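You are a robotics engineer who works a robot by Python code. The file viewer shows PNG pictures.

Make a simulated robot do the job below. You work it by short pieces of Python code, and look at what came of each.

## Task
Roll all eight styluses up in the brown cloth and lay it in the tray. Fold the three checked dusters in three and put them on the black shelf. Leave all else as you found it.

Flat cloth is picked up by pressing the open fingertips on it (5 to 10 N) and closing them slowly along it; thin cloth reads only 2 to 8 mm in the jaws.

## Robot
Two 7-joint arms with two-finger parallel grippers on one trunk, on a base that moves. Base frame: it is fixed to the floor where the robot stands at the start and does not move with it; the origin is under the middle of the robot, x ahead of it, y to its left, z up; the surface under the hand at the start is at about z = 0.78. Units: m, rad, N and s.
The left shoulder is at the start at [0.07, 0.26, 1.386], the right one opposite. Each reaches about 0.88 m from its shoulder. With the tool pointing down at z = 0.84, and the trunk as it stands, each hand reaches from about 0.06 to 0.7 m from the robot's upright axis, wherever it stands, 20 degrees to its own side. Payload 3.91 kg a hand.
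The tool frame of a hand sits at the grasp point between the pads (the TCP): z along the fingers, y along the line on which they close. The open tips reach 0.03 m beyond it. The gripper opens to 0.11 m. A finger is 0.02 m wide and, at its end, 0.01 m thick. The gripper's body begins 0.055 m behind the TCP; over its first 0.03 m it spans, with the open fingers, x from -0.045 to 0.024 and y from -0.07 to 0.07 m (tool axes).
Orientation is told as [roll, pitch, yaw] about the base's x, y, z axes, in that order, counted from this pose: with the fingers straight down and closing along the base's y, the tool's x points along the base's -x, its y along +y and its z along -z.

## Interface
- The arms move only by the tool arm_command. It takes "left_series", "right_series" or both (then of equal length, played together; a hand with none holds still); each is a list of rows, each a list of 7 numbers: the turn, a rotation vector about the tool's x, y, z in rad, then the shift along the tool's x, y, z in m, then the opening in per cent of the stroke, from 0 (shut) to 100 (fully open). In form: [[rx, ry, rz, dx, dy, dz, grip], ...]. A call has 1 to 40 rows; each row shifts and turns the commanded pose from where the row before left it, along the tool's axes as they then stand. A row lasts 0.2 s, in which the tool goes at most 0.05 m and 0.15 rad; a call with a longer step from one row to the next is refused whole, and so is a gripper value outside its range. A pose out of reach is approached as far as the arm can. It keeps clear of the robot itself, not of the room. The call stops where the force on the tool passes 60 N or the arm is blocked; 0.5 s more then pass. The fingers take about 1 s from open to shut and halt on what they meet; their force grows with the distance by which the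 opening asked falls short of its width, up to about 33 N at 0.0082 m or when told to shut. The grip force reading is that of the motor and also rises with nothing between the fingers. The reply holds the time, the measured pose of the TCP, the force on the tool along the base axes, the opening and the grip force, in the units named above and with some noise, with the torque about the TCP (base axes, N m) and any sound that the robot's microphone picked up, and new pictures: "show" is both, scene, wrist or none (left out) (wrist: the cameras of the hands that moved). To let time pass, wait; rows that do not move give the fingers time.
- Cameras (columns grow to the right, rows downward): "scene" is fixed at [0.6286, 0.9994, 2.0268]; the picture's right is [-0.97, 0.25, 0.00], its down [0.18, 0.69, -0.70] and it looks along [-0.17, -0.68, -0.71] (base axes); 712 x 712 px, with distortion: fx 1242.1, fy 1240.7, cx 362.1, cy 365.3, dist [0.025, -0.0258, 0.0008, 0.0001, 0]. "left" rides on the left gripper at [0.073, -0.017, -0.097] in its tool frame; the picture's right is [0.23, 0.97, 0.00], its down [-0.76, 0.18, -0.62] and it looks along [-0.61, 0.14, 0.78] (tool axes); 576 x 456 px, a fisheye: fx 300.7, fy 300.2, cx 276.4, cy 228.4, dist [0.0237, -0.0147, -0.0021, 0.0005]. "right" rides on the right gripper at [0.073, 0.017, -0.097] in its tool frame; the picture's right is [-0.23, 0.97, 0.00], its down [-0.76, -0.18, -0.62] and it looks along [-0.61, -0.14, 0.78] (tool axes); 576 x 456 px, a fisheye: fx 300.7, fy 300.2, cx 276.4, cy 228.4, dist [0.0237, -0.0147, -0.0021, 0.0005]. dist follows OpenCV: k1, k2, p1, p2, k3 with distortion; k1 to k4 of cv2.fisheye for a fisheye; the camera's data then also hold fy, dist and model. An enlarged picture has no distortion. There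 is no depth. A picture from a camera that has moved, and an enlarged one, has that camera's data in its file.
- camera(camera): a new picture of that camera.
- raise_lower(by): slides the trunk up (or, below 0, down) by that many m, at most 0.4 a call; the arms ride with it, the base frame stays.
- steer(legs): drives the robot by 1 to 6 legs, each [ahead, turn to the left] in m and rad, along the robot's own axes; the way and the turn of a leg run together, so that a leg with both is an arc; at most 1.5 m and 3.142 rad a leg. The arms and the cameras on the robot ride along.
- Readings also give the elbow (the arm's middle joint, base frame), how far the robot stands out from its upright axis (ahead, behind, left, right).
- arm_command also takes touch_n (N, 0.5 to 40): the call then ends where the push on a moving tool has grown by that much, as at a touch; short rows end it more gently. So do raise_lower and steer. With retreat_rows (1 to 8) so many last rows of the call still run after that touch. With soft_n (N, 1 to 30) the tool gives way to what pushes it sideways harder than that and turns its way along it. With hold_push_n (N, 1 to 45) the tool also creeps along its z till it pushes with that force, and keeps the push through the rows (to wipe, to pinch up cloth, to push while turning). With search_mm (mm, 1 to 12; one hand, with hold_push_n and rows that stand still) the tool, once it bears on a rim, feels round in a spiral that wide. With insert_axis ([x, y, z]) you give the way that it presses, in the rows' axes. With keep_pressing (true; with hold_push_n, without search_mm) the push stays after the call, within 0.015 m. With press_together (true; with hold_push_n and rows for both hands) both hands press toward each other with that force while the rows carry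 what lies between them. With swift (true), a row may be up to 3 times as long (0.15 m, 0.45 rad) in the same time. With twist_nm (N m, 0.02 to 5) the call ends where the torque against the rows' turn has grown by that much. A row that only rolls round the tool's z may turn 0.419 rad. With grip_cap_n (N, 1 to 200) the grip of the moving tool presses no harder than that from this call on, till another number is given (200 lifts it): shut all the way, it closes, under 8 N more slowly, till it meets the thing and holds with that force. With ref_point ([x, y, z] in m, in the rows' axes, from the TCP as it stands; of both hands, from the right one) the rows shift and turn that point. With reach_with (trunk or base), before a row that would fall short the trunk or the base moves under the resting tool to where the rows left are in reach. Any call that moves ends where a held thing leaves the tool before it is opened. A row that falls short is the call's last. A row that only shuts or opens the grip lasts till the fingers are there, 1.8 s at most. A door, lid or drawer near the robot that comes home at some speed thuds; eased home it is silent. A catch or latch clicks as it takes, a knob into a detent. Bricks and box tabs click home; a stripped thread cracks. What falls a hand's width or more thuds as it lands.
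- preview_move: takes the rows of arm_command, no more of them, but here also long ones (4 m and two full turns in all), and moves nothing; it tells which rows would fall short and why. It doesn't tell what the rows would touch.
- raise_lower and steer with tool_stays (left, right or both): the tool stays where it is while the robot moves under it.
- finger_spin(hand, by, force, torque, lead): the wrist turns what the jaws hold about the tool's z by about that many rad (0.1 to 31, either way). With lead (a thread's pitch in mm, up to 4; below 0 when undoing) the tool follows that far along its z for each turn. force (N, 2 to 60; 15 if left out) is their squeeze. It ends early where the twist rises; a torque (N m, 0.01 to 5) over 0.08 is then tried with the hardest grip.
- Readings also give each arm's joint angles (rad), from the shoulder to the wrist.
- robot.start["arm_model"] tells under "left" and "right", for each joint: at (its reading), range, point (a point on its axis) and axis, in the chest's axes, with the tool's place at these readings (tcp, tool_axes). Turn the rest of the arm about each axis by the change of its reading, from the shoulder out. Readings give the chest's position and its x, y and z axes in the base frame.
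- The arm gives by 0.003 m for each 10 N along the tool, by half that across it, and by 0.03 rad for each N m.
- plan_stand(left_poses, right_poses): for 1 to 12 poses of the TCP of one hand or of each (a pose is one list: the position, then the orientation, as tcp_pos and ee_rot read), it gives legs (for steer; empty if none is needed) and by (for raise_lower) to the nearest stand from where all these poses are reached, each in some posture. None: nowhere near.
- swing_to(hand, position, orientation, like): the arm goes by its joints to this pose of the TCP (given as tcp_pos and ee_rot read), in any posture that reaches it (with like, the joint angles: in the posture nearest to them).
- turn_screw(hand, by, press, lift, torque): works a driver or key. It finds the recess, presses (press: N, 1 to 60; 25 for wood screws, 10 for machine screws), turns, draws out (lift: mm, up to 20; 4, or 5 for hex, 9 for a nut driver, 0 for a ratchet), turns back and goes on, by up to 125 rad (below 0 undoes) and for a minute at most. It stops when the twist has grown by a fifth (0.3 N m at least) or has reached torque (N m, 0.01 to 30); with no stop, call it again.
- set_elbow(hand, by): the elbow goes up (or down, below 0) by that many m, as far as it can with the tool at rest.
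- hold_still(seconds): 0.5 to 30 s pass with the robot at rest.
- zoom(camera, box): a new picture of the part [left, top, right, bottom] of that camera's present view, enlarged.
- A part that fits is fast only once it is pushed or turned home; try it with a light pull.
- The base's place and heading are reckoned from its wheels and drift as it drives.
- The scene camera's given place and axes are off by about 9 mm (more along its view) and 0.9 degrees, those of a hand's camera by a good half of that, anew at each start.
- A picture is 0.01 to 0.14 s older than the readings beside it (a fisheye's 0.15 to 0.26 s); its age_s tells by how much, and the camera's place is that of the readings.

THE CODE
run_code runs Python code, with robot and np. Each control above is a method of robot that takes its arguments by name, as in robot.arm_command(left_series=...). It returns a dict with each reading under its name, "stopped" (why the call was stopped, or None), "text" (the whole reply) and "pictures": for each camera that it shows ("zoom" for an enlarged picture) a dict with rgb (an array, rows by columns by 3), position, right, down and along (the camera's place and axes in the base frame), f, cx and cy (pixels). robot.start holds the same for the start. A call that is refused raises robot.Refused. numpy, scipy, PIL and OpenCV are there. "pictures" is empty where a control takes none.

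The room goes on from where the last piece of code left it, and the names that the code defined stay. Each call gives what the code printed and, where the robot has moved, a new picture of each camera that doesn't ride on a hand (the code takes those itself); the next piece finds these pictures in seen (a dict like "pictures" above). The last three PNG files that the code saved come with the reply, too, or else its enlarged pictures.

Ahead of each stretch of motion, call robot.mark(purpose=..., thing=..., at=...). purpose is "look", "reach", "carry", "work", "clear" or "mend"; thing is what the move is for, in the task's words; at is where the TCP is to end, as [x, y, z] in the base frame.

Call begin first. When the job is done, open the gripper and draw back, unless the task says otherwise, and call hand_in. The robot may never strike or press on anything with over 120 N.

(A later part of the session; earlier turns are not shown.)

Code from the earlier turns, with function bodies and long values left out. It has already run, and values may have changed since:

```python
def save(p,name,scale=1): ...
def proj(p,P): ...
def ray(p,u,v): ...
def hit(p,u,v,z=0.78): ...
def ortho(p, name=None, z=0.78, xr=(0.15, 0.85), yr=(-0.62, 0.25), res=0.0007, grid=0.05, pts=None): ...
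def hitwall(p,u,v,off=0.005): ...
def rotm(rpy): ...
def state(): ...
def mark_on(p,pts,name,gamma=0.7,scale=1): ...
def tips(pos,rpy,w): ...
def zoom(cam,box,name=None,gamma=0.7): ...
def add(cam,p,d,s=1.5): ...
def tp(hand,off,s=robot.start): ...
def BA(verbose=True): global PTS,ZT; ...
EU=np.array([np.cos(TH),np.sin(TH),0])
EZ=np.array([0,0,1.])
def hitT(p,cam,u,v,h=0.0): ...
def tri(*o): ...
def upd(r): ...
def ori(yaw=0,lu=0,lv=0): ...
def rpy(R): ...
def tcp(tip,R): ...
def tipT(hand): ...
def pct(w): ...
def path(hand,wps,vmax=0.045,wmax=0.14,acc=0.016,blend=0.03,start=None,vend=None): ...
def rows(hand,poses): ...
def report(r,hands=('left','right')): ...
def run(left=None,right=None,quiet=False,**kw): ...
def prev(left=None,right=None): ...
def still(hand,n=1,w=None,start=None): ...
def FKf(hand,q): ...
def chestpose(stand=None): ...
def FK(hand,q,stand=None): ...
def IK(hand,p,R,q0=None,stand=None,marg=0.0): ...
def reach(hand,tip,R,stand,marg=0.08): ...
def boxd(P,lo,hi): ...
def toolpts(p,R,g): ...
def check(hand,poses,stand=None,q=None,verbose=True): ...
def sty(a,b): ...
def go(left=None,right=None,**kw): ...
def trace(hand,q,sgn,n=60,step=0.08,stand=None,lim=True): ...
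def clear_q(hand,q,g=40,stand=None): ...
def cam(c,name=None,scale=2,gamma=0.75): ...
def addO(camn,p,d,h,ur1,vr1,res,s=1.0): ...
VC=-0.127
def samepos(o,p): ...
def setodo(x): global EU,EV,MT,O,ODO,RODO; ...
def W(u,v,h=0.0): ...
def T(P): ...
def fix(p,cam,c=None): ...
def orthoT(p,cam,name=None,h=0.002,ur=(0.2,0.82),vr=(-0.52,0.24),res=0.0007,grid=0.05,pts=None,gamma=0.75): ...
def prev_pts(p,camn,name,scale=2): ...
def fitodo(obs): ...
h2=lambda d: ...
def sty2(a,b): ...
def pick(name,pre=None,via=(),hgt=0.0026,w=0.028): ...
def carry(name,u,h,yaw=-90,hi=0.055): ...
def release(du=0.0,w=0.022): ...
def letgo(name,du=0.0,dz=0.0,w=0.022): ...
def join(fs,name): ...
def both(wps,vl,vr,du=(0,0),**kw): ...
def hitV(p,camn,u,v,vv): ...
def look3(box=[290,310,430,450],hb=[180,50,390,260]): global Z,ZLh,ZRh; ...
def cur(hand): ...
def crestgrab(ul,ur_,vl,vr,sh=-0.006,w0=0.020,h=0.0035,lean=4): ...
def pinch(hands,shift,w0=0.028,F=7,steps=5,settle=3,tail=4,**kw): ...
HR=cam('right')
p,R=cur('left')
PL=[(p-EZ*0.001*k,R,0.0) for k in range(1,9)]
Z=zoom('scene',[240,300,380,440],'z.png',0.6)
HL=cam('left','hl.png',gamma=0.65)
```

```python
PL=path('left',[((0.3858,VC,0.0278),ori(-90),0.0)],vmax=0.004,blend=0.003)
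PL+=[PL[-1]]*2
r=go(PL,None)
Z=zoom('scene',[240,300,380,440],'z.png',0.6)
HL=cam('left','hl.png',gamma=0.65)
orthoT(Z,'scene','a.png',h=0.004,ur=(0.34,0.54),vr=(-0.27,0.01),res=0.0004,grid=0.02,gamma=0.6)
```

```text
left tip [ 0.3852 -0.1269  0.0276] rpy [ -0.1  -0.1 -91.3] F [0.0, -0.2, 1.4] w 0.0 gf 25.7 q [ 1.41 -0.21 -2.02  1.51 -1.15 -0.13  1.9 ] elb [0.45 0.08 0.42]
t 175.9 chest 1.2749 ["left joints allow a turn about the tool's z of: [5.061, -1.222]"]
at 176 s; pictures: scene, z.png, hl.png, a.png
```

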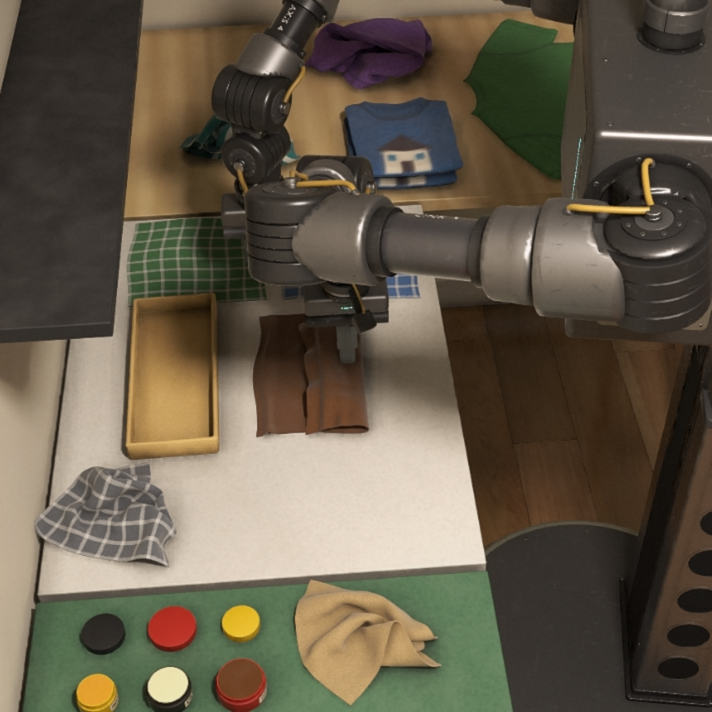

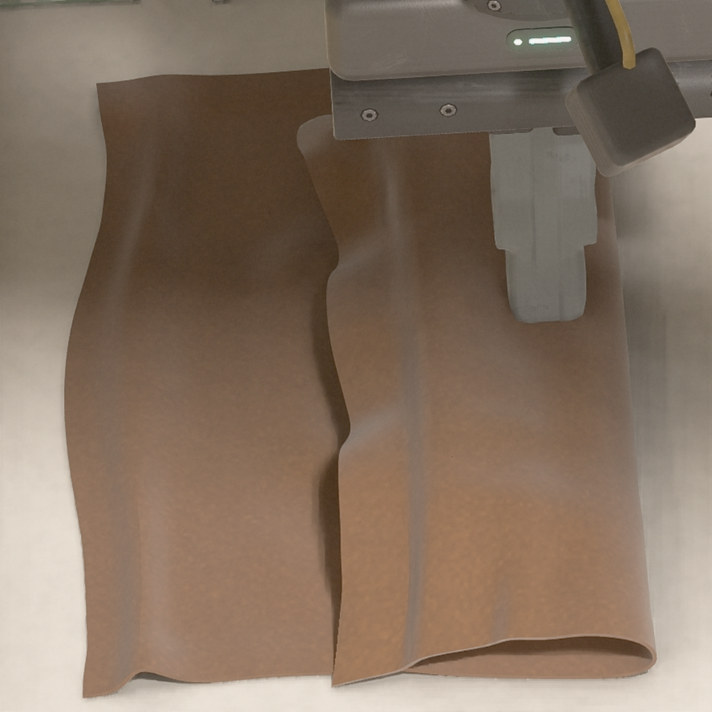

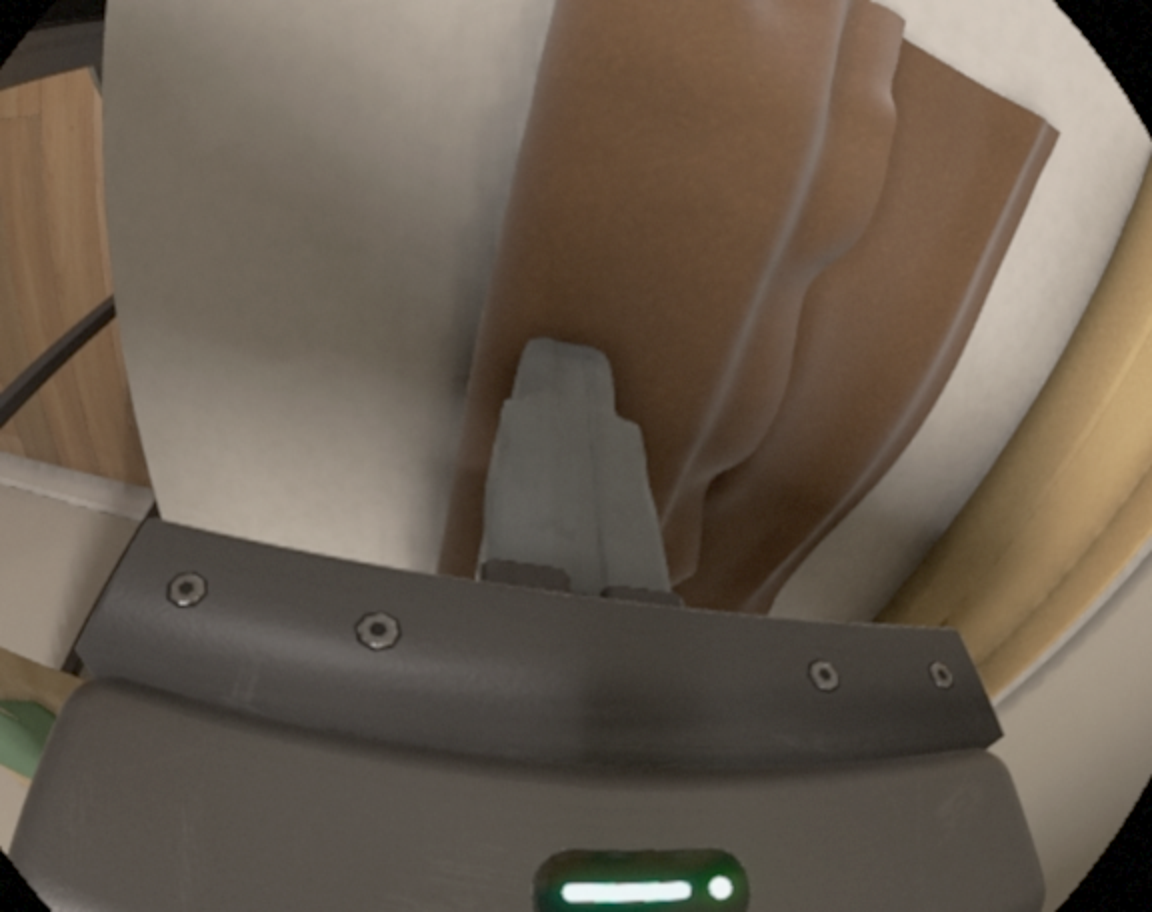

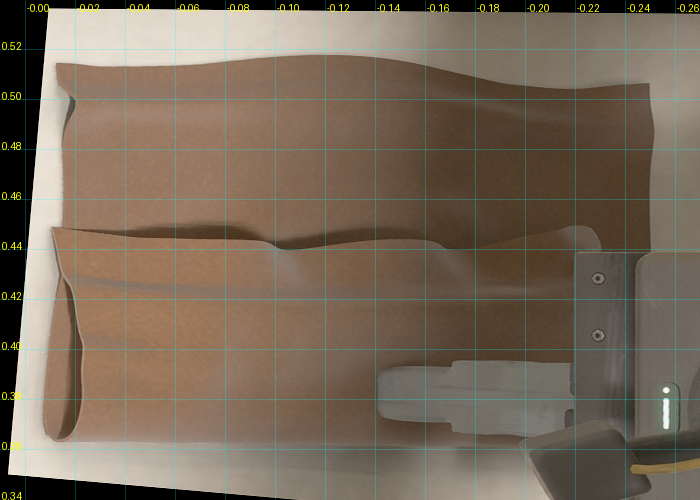

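```python
print(tri((Z,'scene',345,443),(HL,'left',805/2,285/2)))
print(tri((Z,'scene',337,265),(HL,'left',706/2,493/2)))
print(tri((Z,'scene',333,686),(HL,'left',903/2,18/2)))
# crease line and edge: cut of the two viewing planes
def curve_tri(ptsS,ptsL,PS,PLc,cs='scene',cl='left'):
    out=[]
    for (x,y) in ptsL:
        best=None
        for h in np.arange(0,0.05,0.0005):
            X=hitT(PLc,cl,x,y,h);q=proj(fix(PS,cs),W(*X))
            xs=np.interp(q[1],[p[1] for p in ptsS],[p[0] for p in ptsS]);e=abs(xs-q[0])
            if best is None or e<best[0]: best=(e,X)
        out.append(np.round(best[1],4))
    return out
print(curve_tri([(392,170),(405,300),(415,420),(419,550),(412,650)],[(690/2,455/2),(740/2,345/2),(775/2,260/2),(810/2,170/2),(828/2,80/2)],Z,HL))
print(curve_tri([(300,140),(325,220),(337,265),(328,290),(332,350),(347,420),(339,470),(341,560),(334,680)],[(760/2,445/2),(790/2,370/2),(850/2,245/2),(885/2,170/2)],Z,HL))
print(T(fix(HL,'left')['position']),T(fix(Z,'scene')['position']))
```

```text
(array([ 0.4428, -0.0919,  0.0129]), np.float64(0.0014847857674230352))
(array([ 0.4416, -0.1632,  0.0133]), np.float64(0.0031782623212024278))
(array([ 0.4494, -0.0138,  0.0007]), np.float64(0.0004419862025026512))
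[array([ 0.4232, -0.1391,  0.034 ]), array([ 0.4228, -0.105 ,  0.0355]), array([ 0.4228, -0.0834,  0.0355]), array([ 0.4233, -0.0623,  0.0345]), array([ 0.424 , -0.0421,  0.026 ])]
[array([ 0.4434, -0.1345,  0.0295]), array([ 0.4436, -0.1125,  0.0255]), array([ 0.442 , -0.0755,  0.0295]), array([ 0.4442, -0.0559,  0.0275])]
[ 0.3674 -0.0543  0.1548] [0.4452 1.0974 1.2502]
at 176 s; pictures: none, as the robot has not moved
```

```python
robot.mark(purpose='work',thing='brown cloth',at=list(map(float,tcp((0.4255,VC,0.0045),ori(-90,8)))))
PL=path('left',[((0.3852,VC,0.048),ori(-90),0.0),((0.440,VC,0.052),ori(-90,8),0.0),((0.440,VC,0.042),ori(-90,8),0.0)],vmax=0.015,blend=0.008,acc=0.006)
PL+=[PL[-1]]*1
r=go(PL,None)
Z=zoom('scene',[240,300,380,440],'z.png',0.6)
HL=cam('left','hl.png',gamma=0.65)
ZR=zoom('right',[250,130,480,360],'zr.png',0.5)
```

```text
left tip [ 0.4402 -0.1268  0.042 ] rpy [ -7.7   0.3 -91.2] F [0.1, -0.1, 0.1] w 0.0 gf 26.1 q [ 1.44 -0.18 -2.    1.25 -1.15  0.13  1.64] elb [0.45 0.09 0.43]
t 178.1 chest 1.2749 ["left joints allow a turn about the tool's z of: [5.061, -1.571]"]
at 178 s; pictures: scene, z.png, hl.png, zr.png
```

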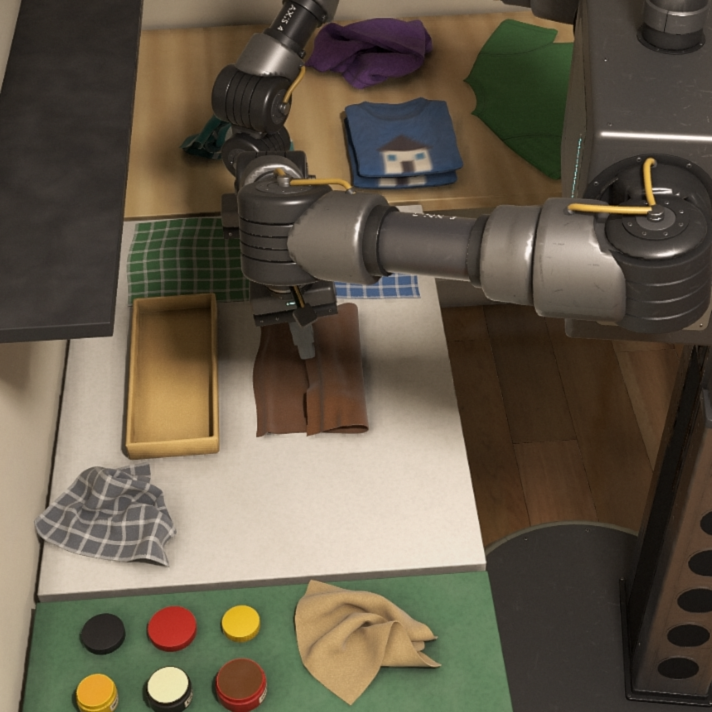

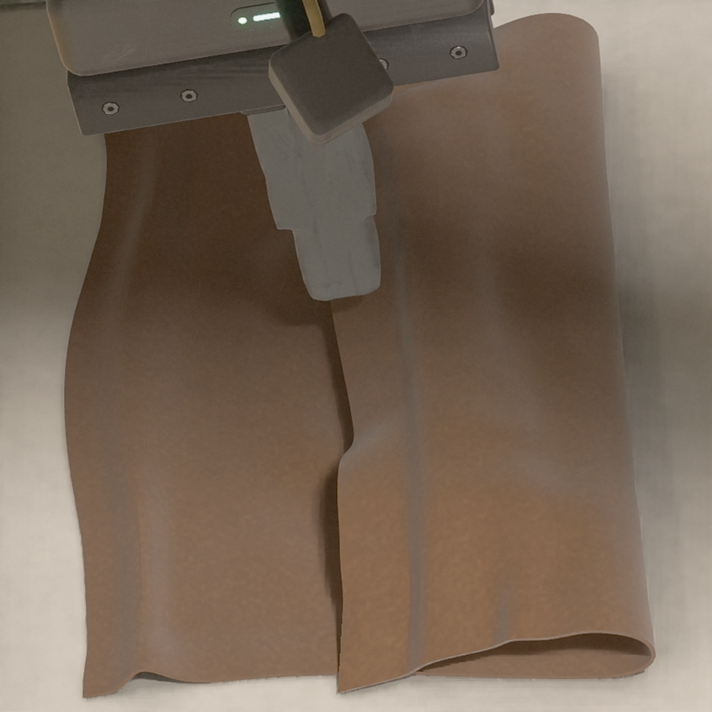

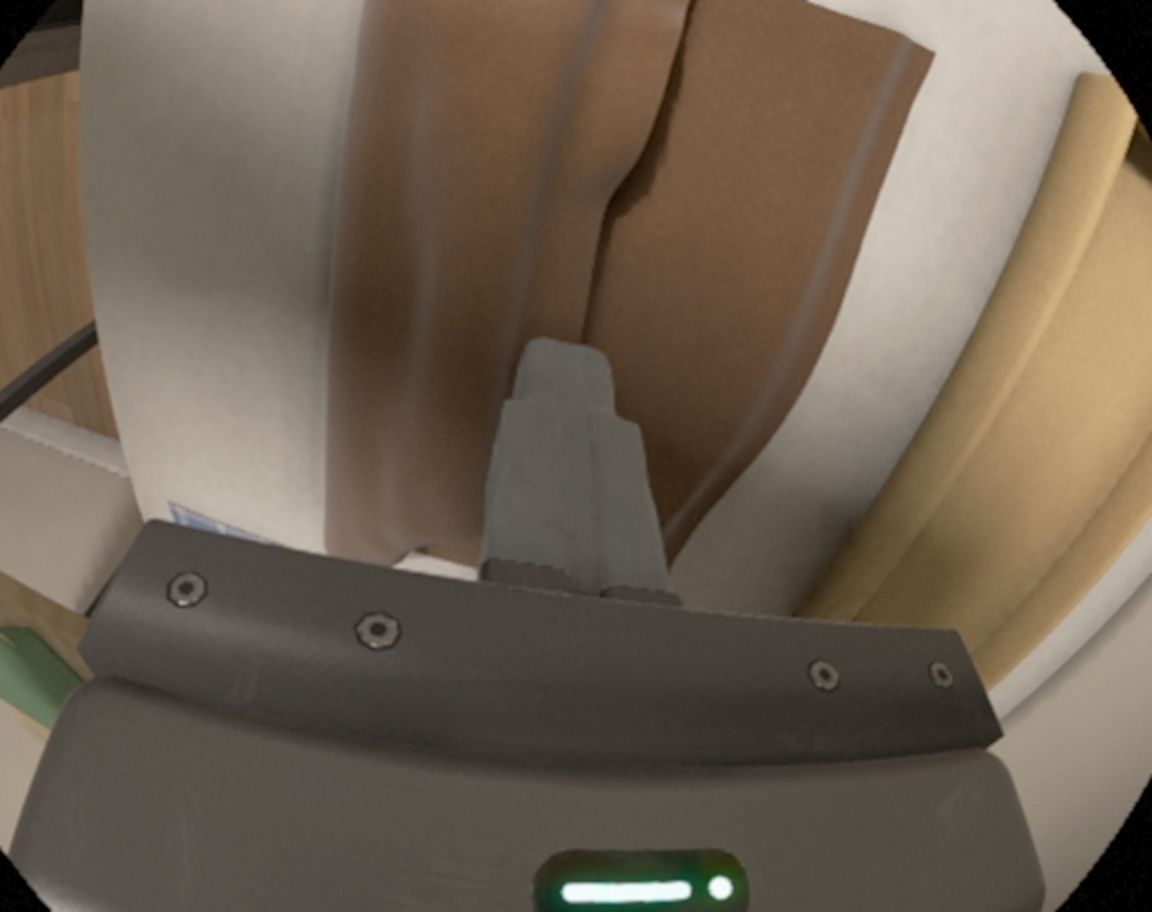

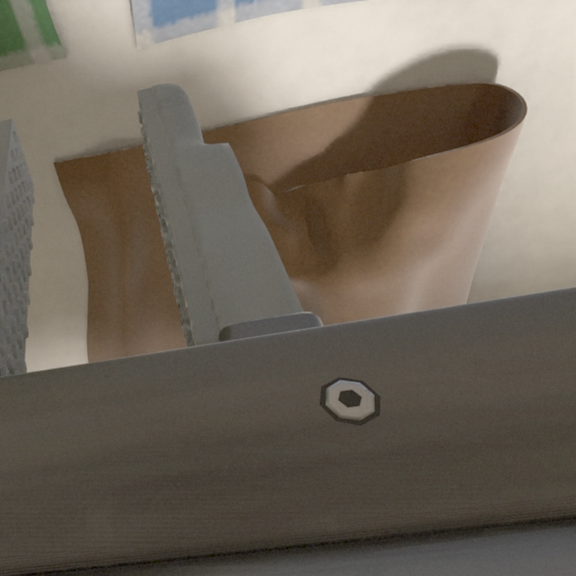

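```python
PL=path('left',[((0.440,VC,0.019),ori(-90,8),0.0),((0.4435,VC,0.009),ori(-90,8),0.0),((0.4425,VC,0.005),ori(-90,8),0.0)],vmax=0.006,blend=0.003,acc=0.004)
PL+=[PL[-1]]*1
r=go(PL,None)
Z=zoom('scene',[240,300,380,440],'z.png',0.6)
HL=cam('left','hl.png',gamma=0.65)
```

```text
left tip [ 0.4421 -0.1269  0.0051] rpy [ -8.3  -0.1 -91.2] F [0.6, -0.2, 0.4] w 0.0 gf 26.0 q [ 1.36 -0.2  -2.04  1.15 -1.1   0.13  1.57] elb [0.45 0.08 0.41]
t 180.5 chest 1.2748 ["left joints allow a turn about the tool's z of: [4.887, -1.571]"]
at 180 s; pictures: scene, z.png, hl.png
```

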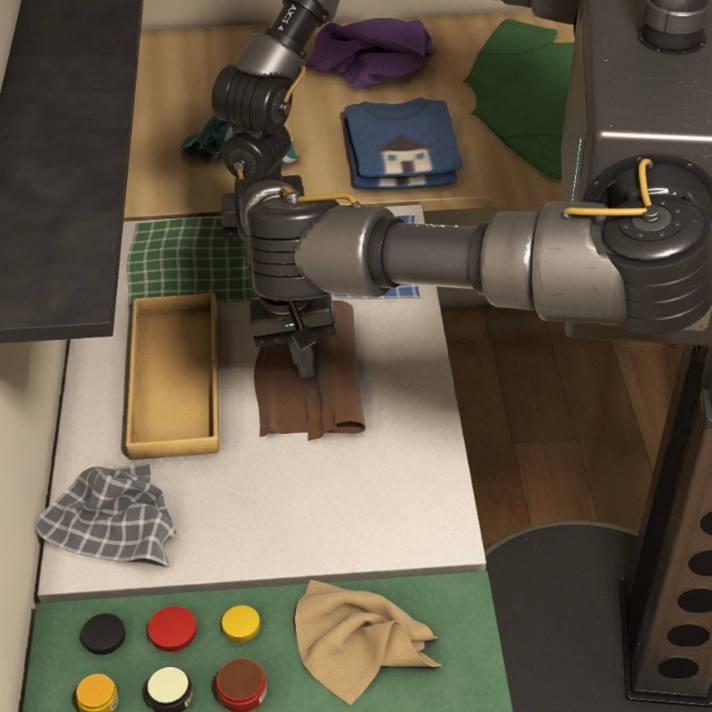

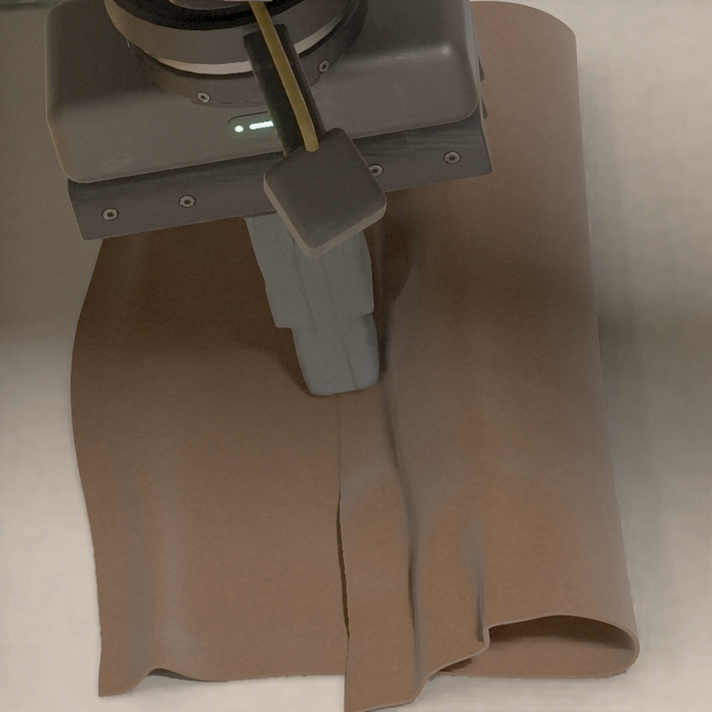

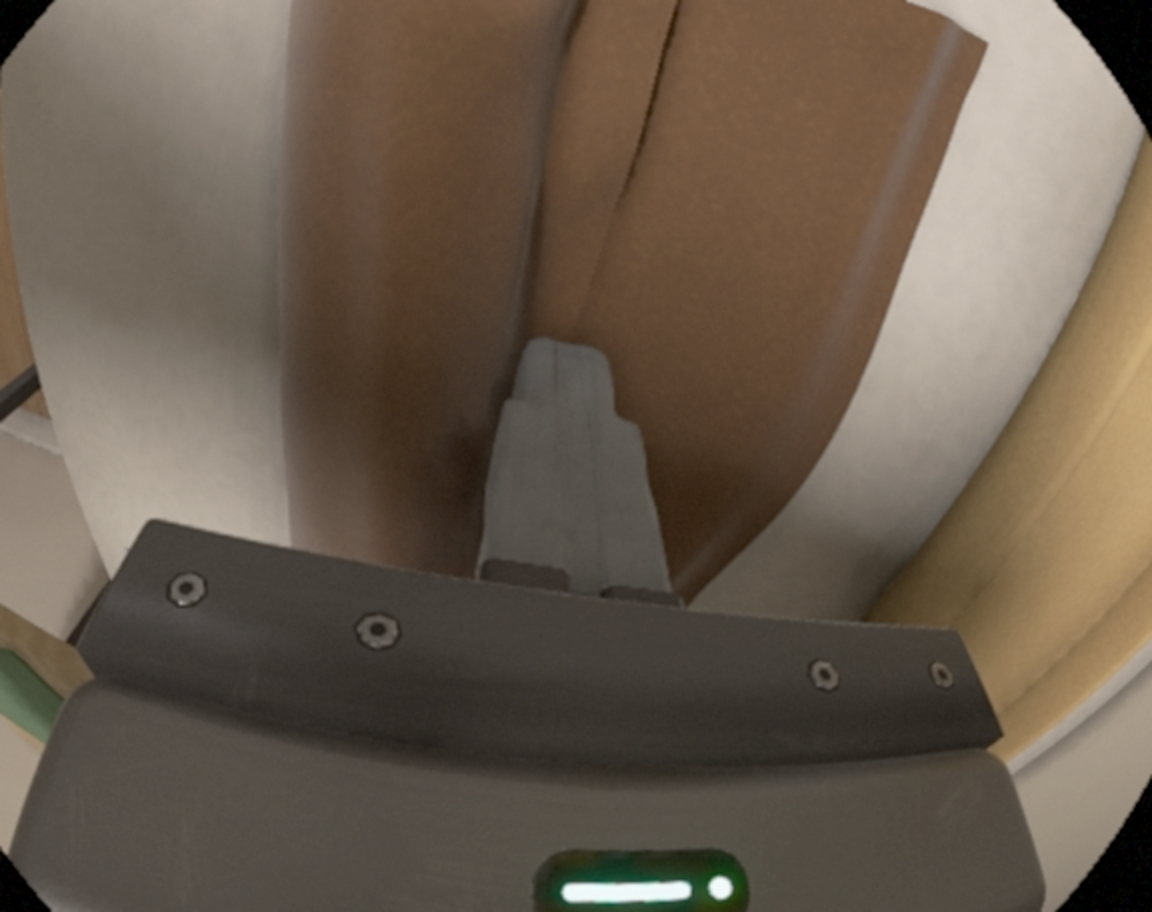

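```python
PL=path('left',[((0.4398,VC,0.0106),ori(-90,8),0.0),((0.4355,VC,0.0171),ori(-90,8),0.0),((0.437,VC,0.034),ori(-90,8),0.0),((0.456,VC,0.034),ori(-90,8),0.0)],vmax=0.006,blend=0.004,acc=0.004)
PL+=[PL[-1]]*1
r=go(PL,None)
Z=zoom('scene',[240,300,380,440],'z.png',0.6)
HL=cam('left','hl.png',gamma=0.65)
```

```text
left tip [ 0.4559 -0.1266  0.0337] rpy [ -7.9  -0.1 -91.2] F [-0.1, -0.1, 0.0] w 0.0 gf 25.8 q [ 1.42 -0.19 -2.02  1.18 -1.12  0.16  1.58] elb [0.45 0.08 0.43]
t 182.8 chest 1.2759 ["left joints allow a turn about the tool's z of: [4.887, -1.571]"]
at 183 s; pictures: scene, z.png, hl.png
```

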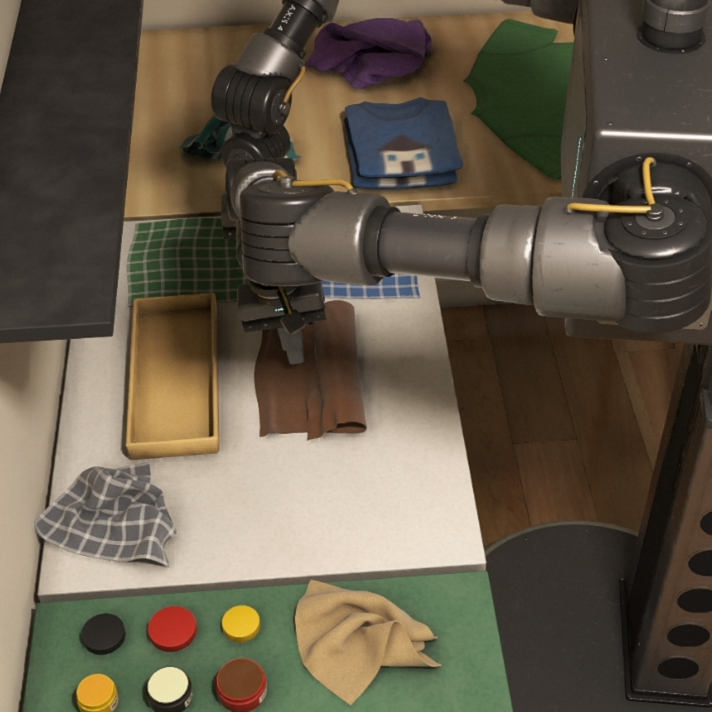

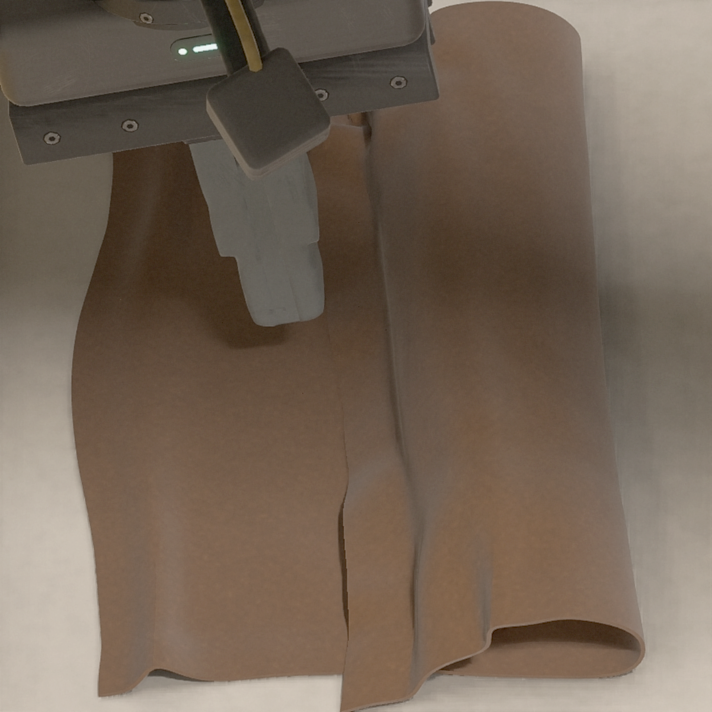

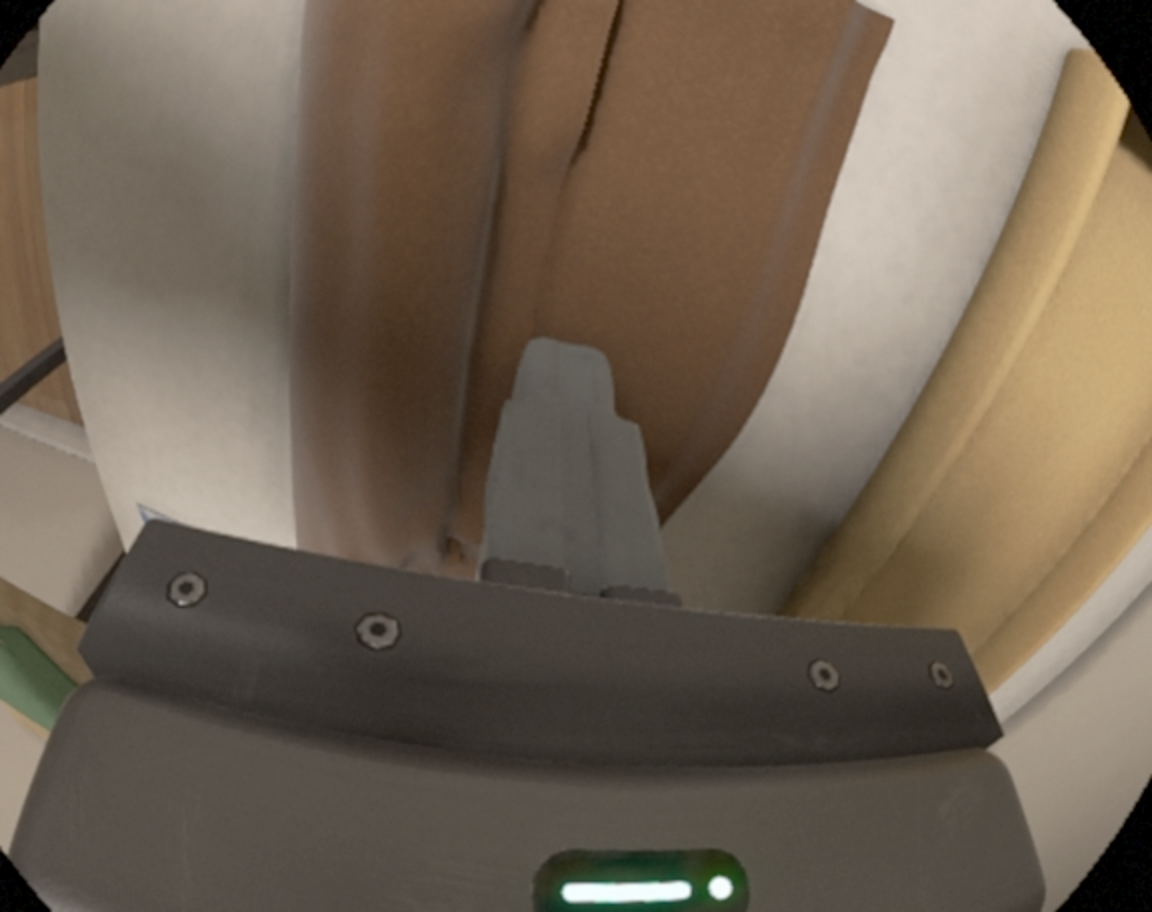

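```python
robot.mark(purpose='work',thing='brown cloth',at=list(map(float,tcp((0.397,VC,0.038),ori(-90)))))
PL=path('left',[((0.445,VC,0.048),ori(-90,6),0.0),((0.410,VC,0.048),ori(-90,0),0.0),((0.410,VC,0.0415),ori(-90,0),0.0)],vmax=0.015,blend=0.008,acc=0.006)
r=go(PL,None,quiet=True)
p,R=PL[-1][:2]
PL=[(p-EZ*0.001*k,R,0.0) for k in range(1,9)]
r=go(PL,None,touch_n=0.7)
Z=zoom('scene',[240,300,380,440],'z.png',0.6)
```

```text
STOPPED: stopped in row 6 (left hand): the force on the tool changed by as much as was asked; the commanded pose now lies on the row's line, as far along as the tool got
left tip [ 0.4097 -0.1269  0.0378] rpy [  0.3   0.  -91.2] F [0.1, 0.0, 0.8] w 0.0 gf 25.2 q [ 1.42 -0.19 -1.99  1.46 -1.17 -0.11  1.84] elb [0.45 0.08 0.43]
t 186.3 chest 1.2758 ["left joints allow a turn about the tool's z of: [5.061, -1.222]", "stopped in row 6 (left hand): the force on the tool changed by as much as was asked; the commanded pose now lies on the row's line, as far along as the tool got"]
at 186 s; pictures: scene, z.png
```

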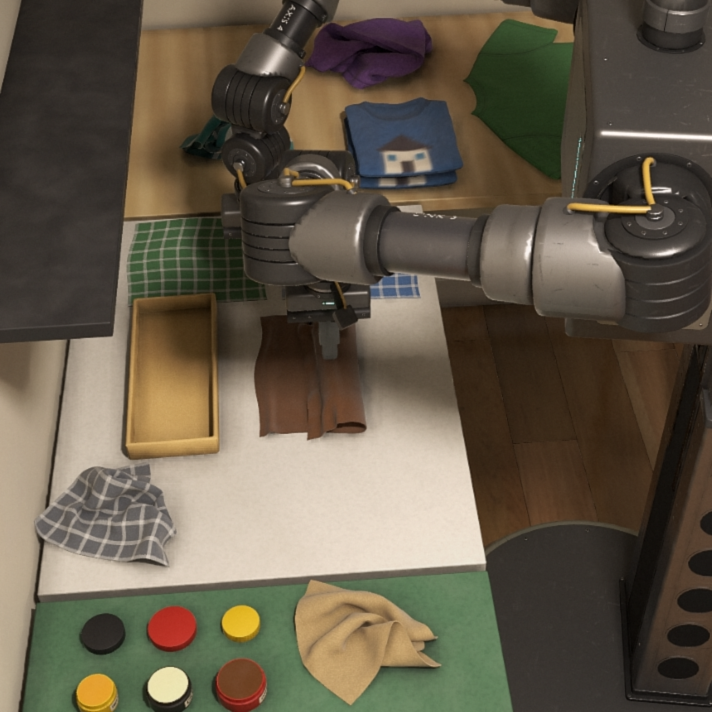

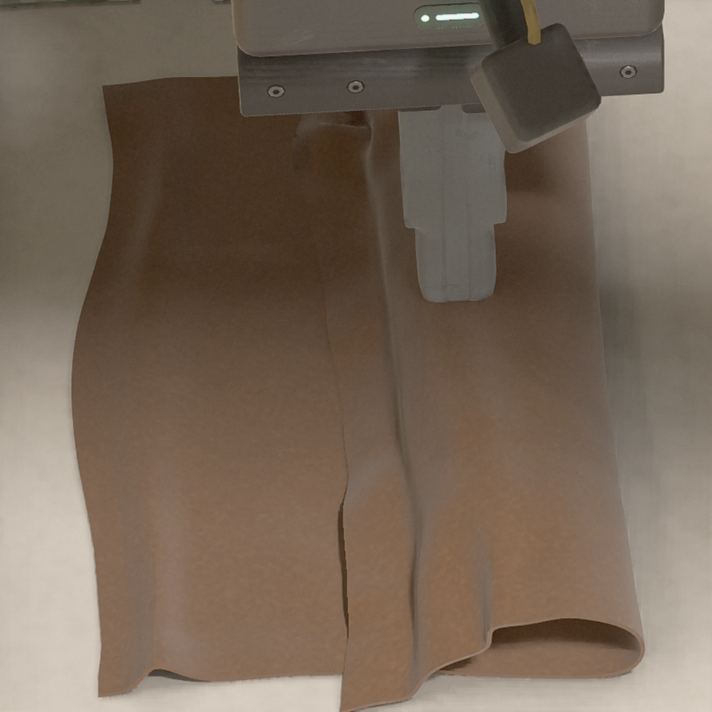

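```python
PL=path('left',[((0.3955,VC,0.0377),ori(-90),0.0)],vmax=0.004,blend=0.003)
PL+=path('left',[((0.3955,VC,0.048),ori(-90),0.0),((0.456,VC,0.048),ori(-90,8),0.0),((0.456,VC,0.014),ori(-90,8),0.0)],vmax=0.016,blend=0.012,acc=0.006,start=PL[-1])
PL+=[PL[-1]]
r=go(PL,None)
Z=zoom('scene',[240,300,380,440],'z.png',0.6)
HL=cam('left','hl.png',gamma=0.65)
orthoT(Z,'scene','a.png',h=0.004,ur=(0.34,0.54),vr=(-0.27,0.01),res=0.0004,grid=0.02,gamma=0.6)
```

```text
left tip [ 0.4562 -0.1263  0.0139] rpy [ -8.    0.3 -91.3] F [0.1, 0.0, 0.0] w 0.0 gf 25.4 q [ 1.37 -0.21 -2.02  1.1  -1.13  0.14  1.52] elb [0.45 0.08 0.41]
t 189.5 chest 1.2758 ["left joints allow a turn about the tool's z of: [4.887, -1.745]"]
at 189 s; pictures: scene, z.png, hl.png, a.png
```

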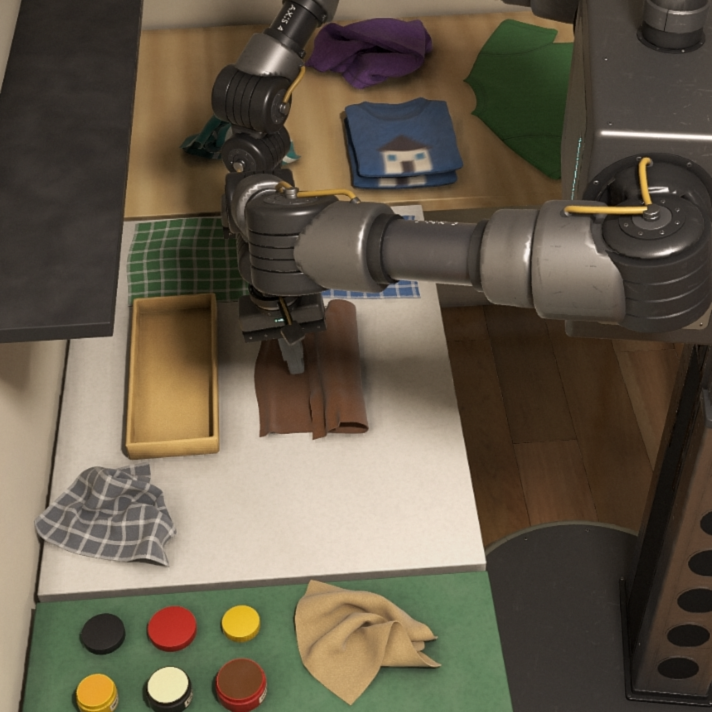

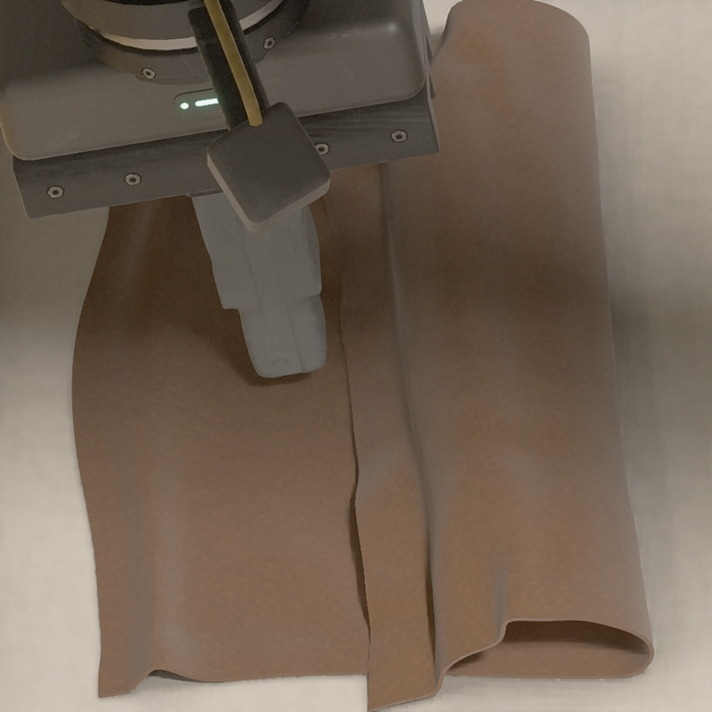

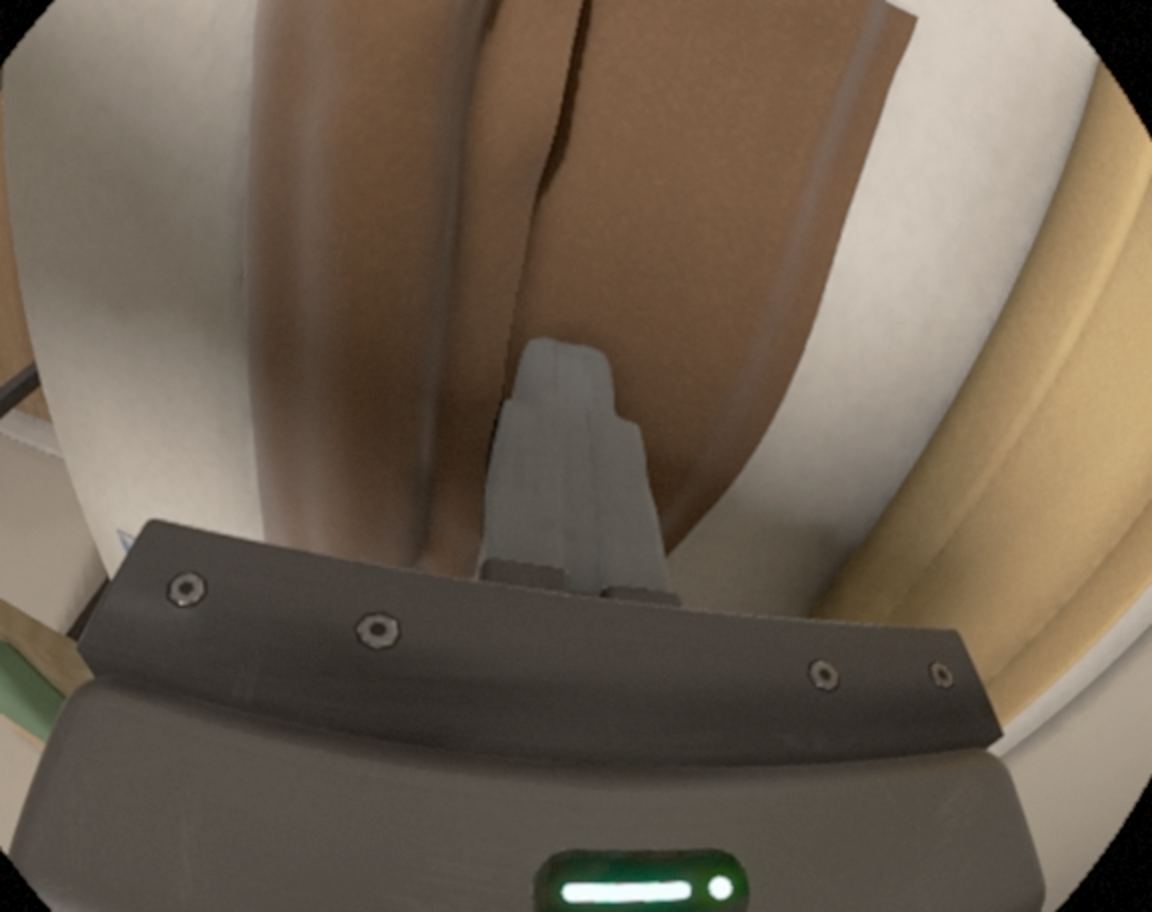

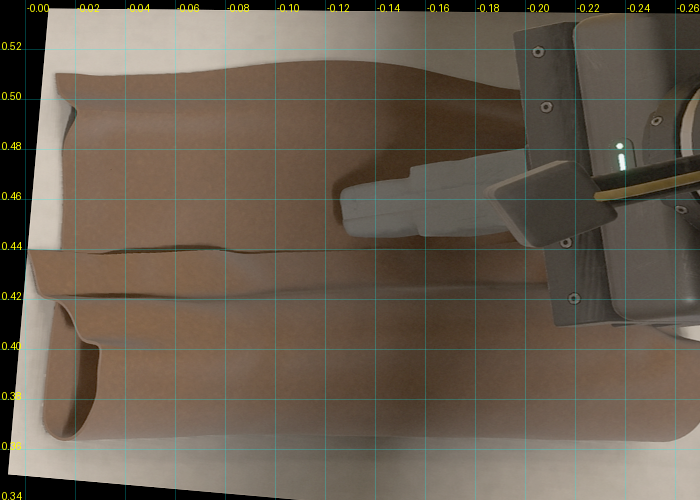

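```python
robot.mark(purpose='work',thing='brown cloth',at=list(map(float,tcp((0.4275,VC,0.0042),ori(-90,8)))))
PL=path('left',[((0.455,VC,0.0043),ori(-90,8),0.0),((0.4275,VC,0.0043),ori(-90,8),0.0)],vmax=0.005,blend=0.003,acc=0.004)
PL+=[PL[-1]]
r=go(PL,None)
Z=zoom('scene',[240,300,380,440],'z.png',0.6)
HL=cam('left','hl.png',gamma=0.65)
orthoT(Z,'scene','a.png',h=0.004,ur=(0.34,0.54),vr=(-0.27,0.01),res=0.0004,grid=0.02,gamma=0.6)
```

```text
left tip [ 0.4272 -0.1277  0.0046] rpy [ -8.   -0.2 -91.3] F [0.7, -0.1, 0.1] w 0.0 gf 25.9 q [ 1.35 -0.2  -2.03  1.21 -1.1   0.08  1.61] elb [0.45 0.08 0.4 ]
t 191.6 chest 1.2767 ["left joints allow a turn about the tool's z of: [4.887, -1.571]"]
at 192 s; pictures: scene, z.png, hl.png, a.png
```

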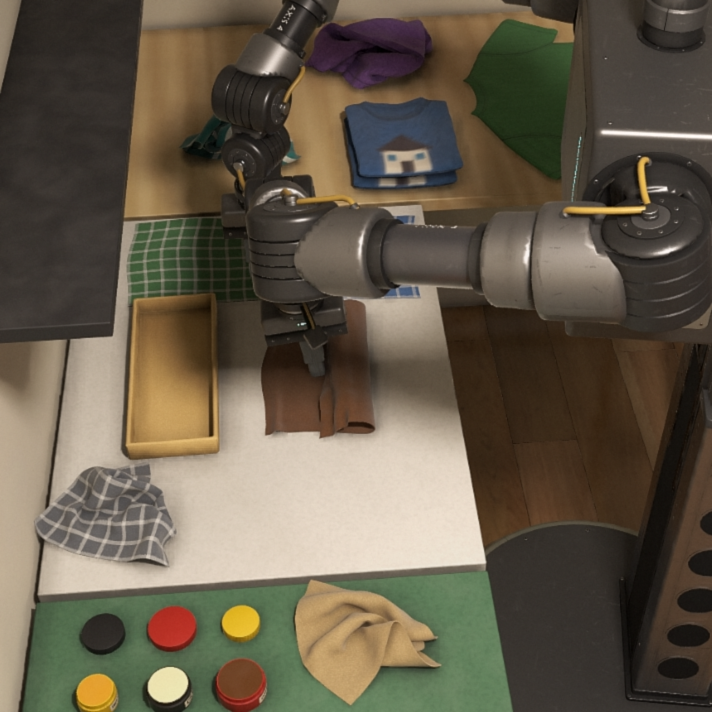

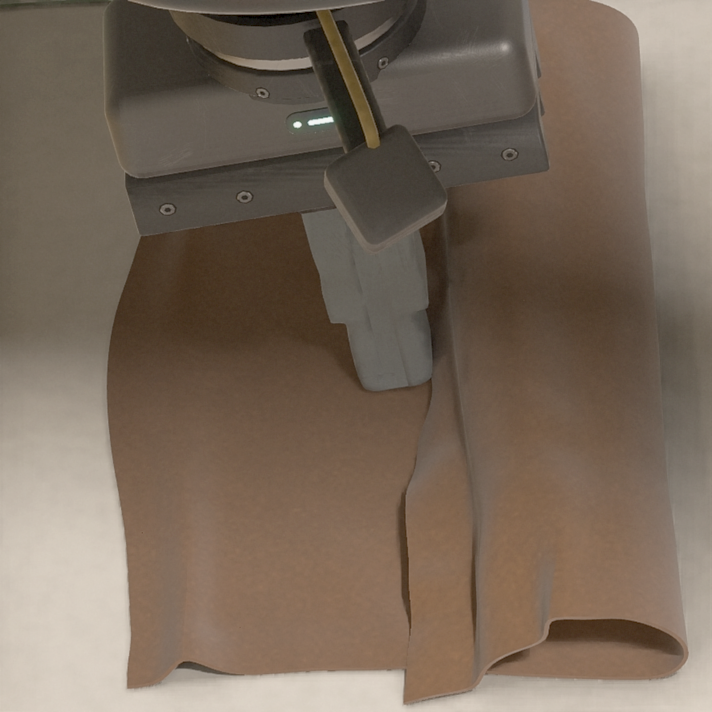

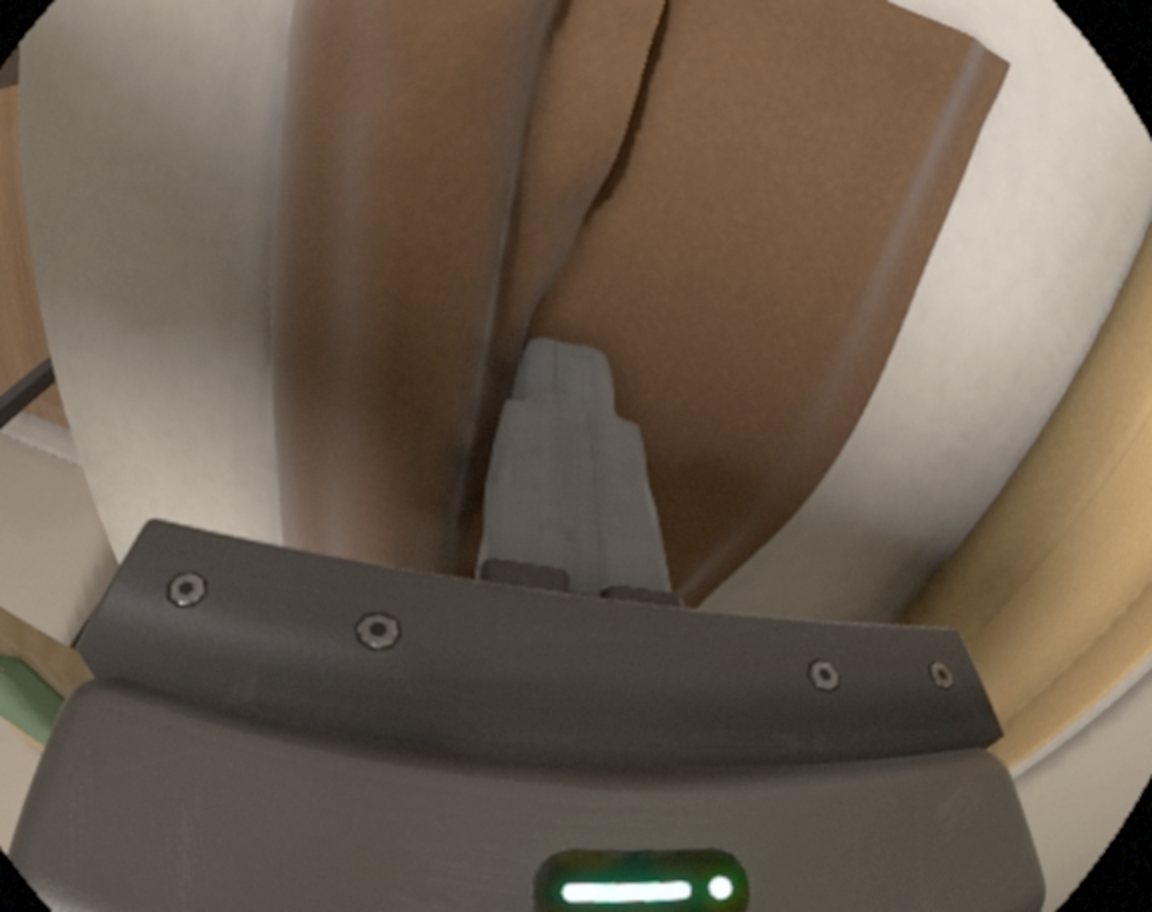

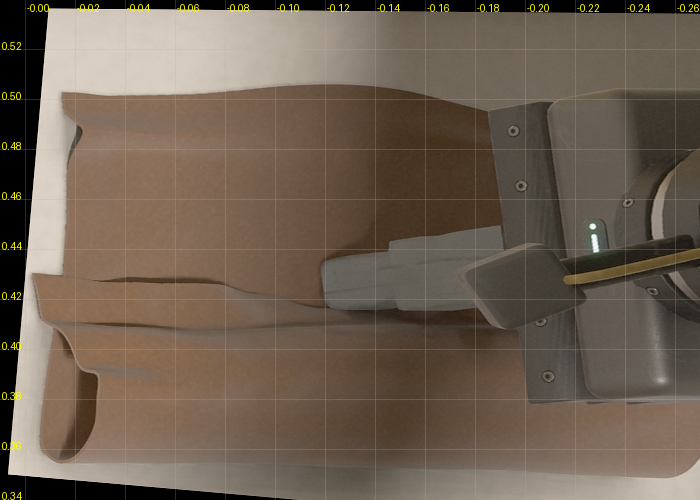

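```python
robot.mark(purpose='work',thing='brown cloth',at=list(map(float,tcp((0.4205,VC,0.003),ori(-90,8)))))
p,R=cur('left')
PL=[(p-EZ*0.001*k,R,0.0) for k in range(1,6)]
r=go(PL,None,touch_n=2.5)
p,R=cur('left')
y=R[:,1]*(-np.sign(R[:,1]@EU))
PL=[(p+y*w/2,R,pct(w)) for w in (0.005,0.0095,0.014)]
PL+=[PL[-1]]*2
r=go(PL,None)
Z=zoom('scene',[240,300,380,440],'z.png',0.6)
HL=cam('left','hl.png',gamma=0.65)
orthoT(Z,'scene','a.png',h=0.004,ur=(0.33,0.53),vr=(-0.27,0.01),res=0.0004,grid=0.02,gamma=0.6)
```

```text
STOPPED: stopped in row 4 (left hand): the force on the tool changed by as much as was asked; the commanded pose now lies on the row's line, as far along as the tool got
left tip [ 0.4277 -0.1278  0.0029] rpy [ -8.   -0.2 -91.3] F [0.4, 0.1, 0.5] w 0.0 gf 25.6 q [ 1.35 -0.2  -2.03  1.2  -1.1   0.08  1.6 ] elb [0.45 0.08 0.4 ]
t 192.9 chest 1.2767 ["left joints allow a turn about the tool's z of: [4.887, -1.571]", "stopped in row 4 (left hand): the force on the tool changed by as much as was asked; the commanded pose now lies on the row's line, as far along as the tool got"]
left tip [ 0.4204 -0.1278  0.004 ] rpy [ -8.   -0.2 -91.4] F [0.7, -0.2, 0.6] w 0.0138 gf 0.0 q [ 1.35 -0.19 -2.02  1.23 -1.11  0.06  1.62] elb [0.45 0.08 0.4 ]
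t 194.0 chest 1.2767 ["left joints allow a turn about the tool's z of: [4.887, -1.571]"]
at 194 s; pictures: scene, z.png, hl.png, a.png
```

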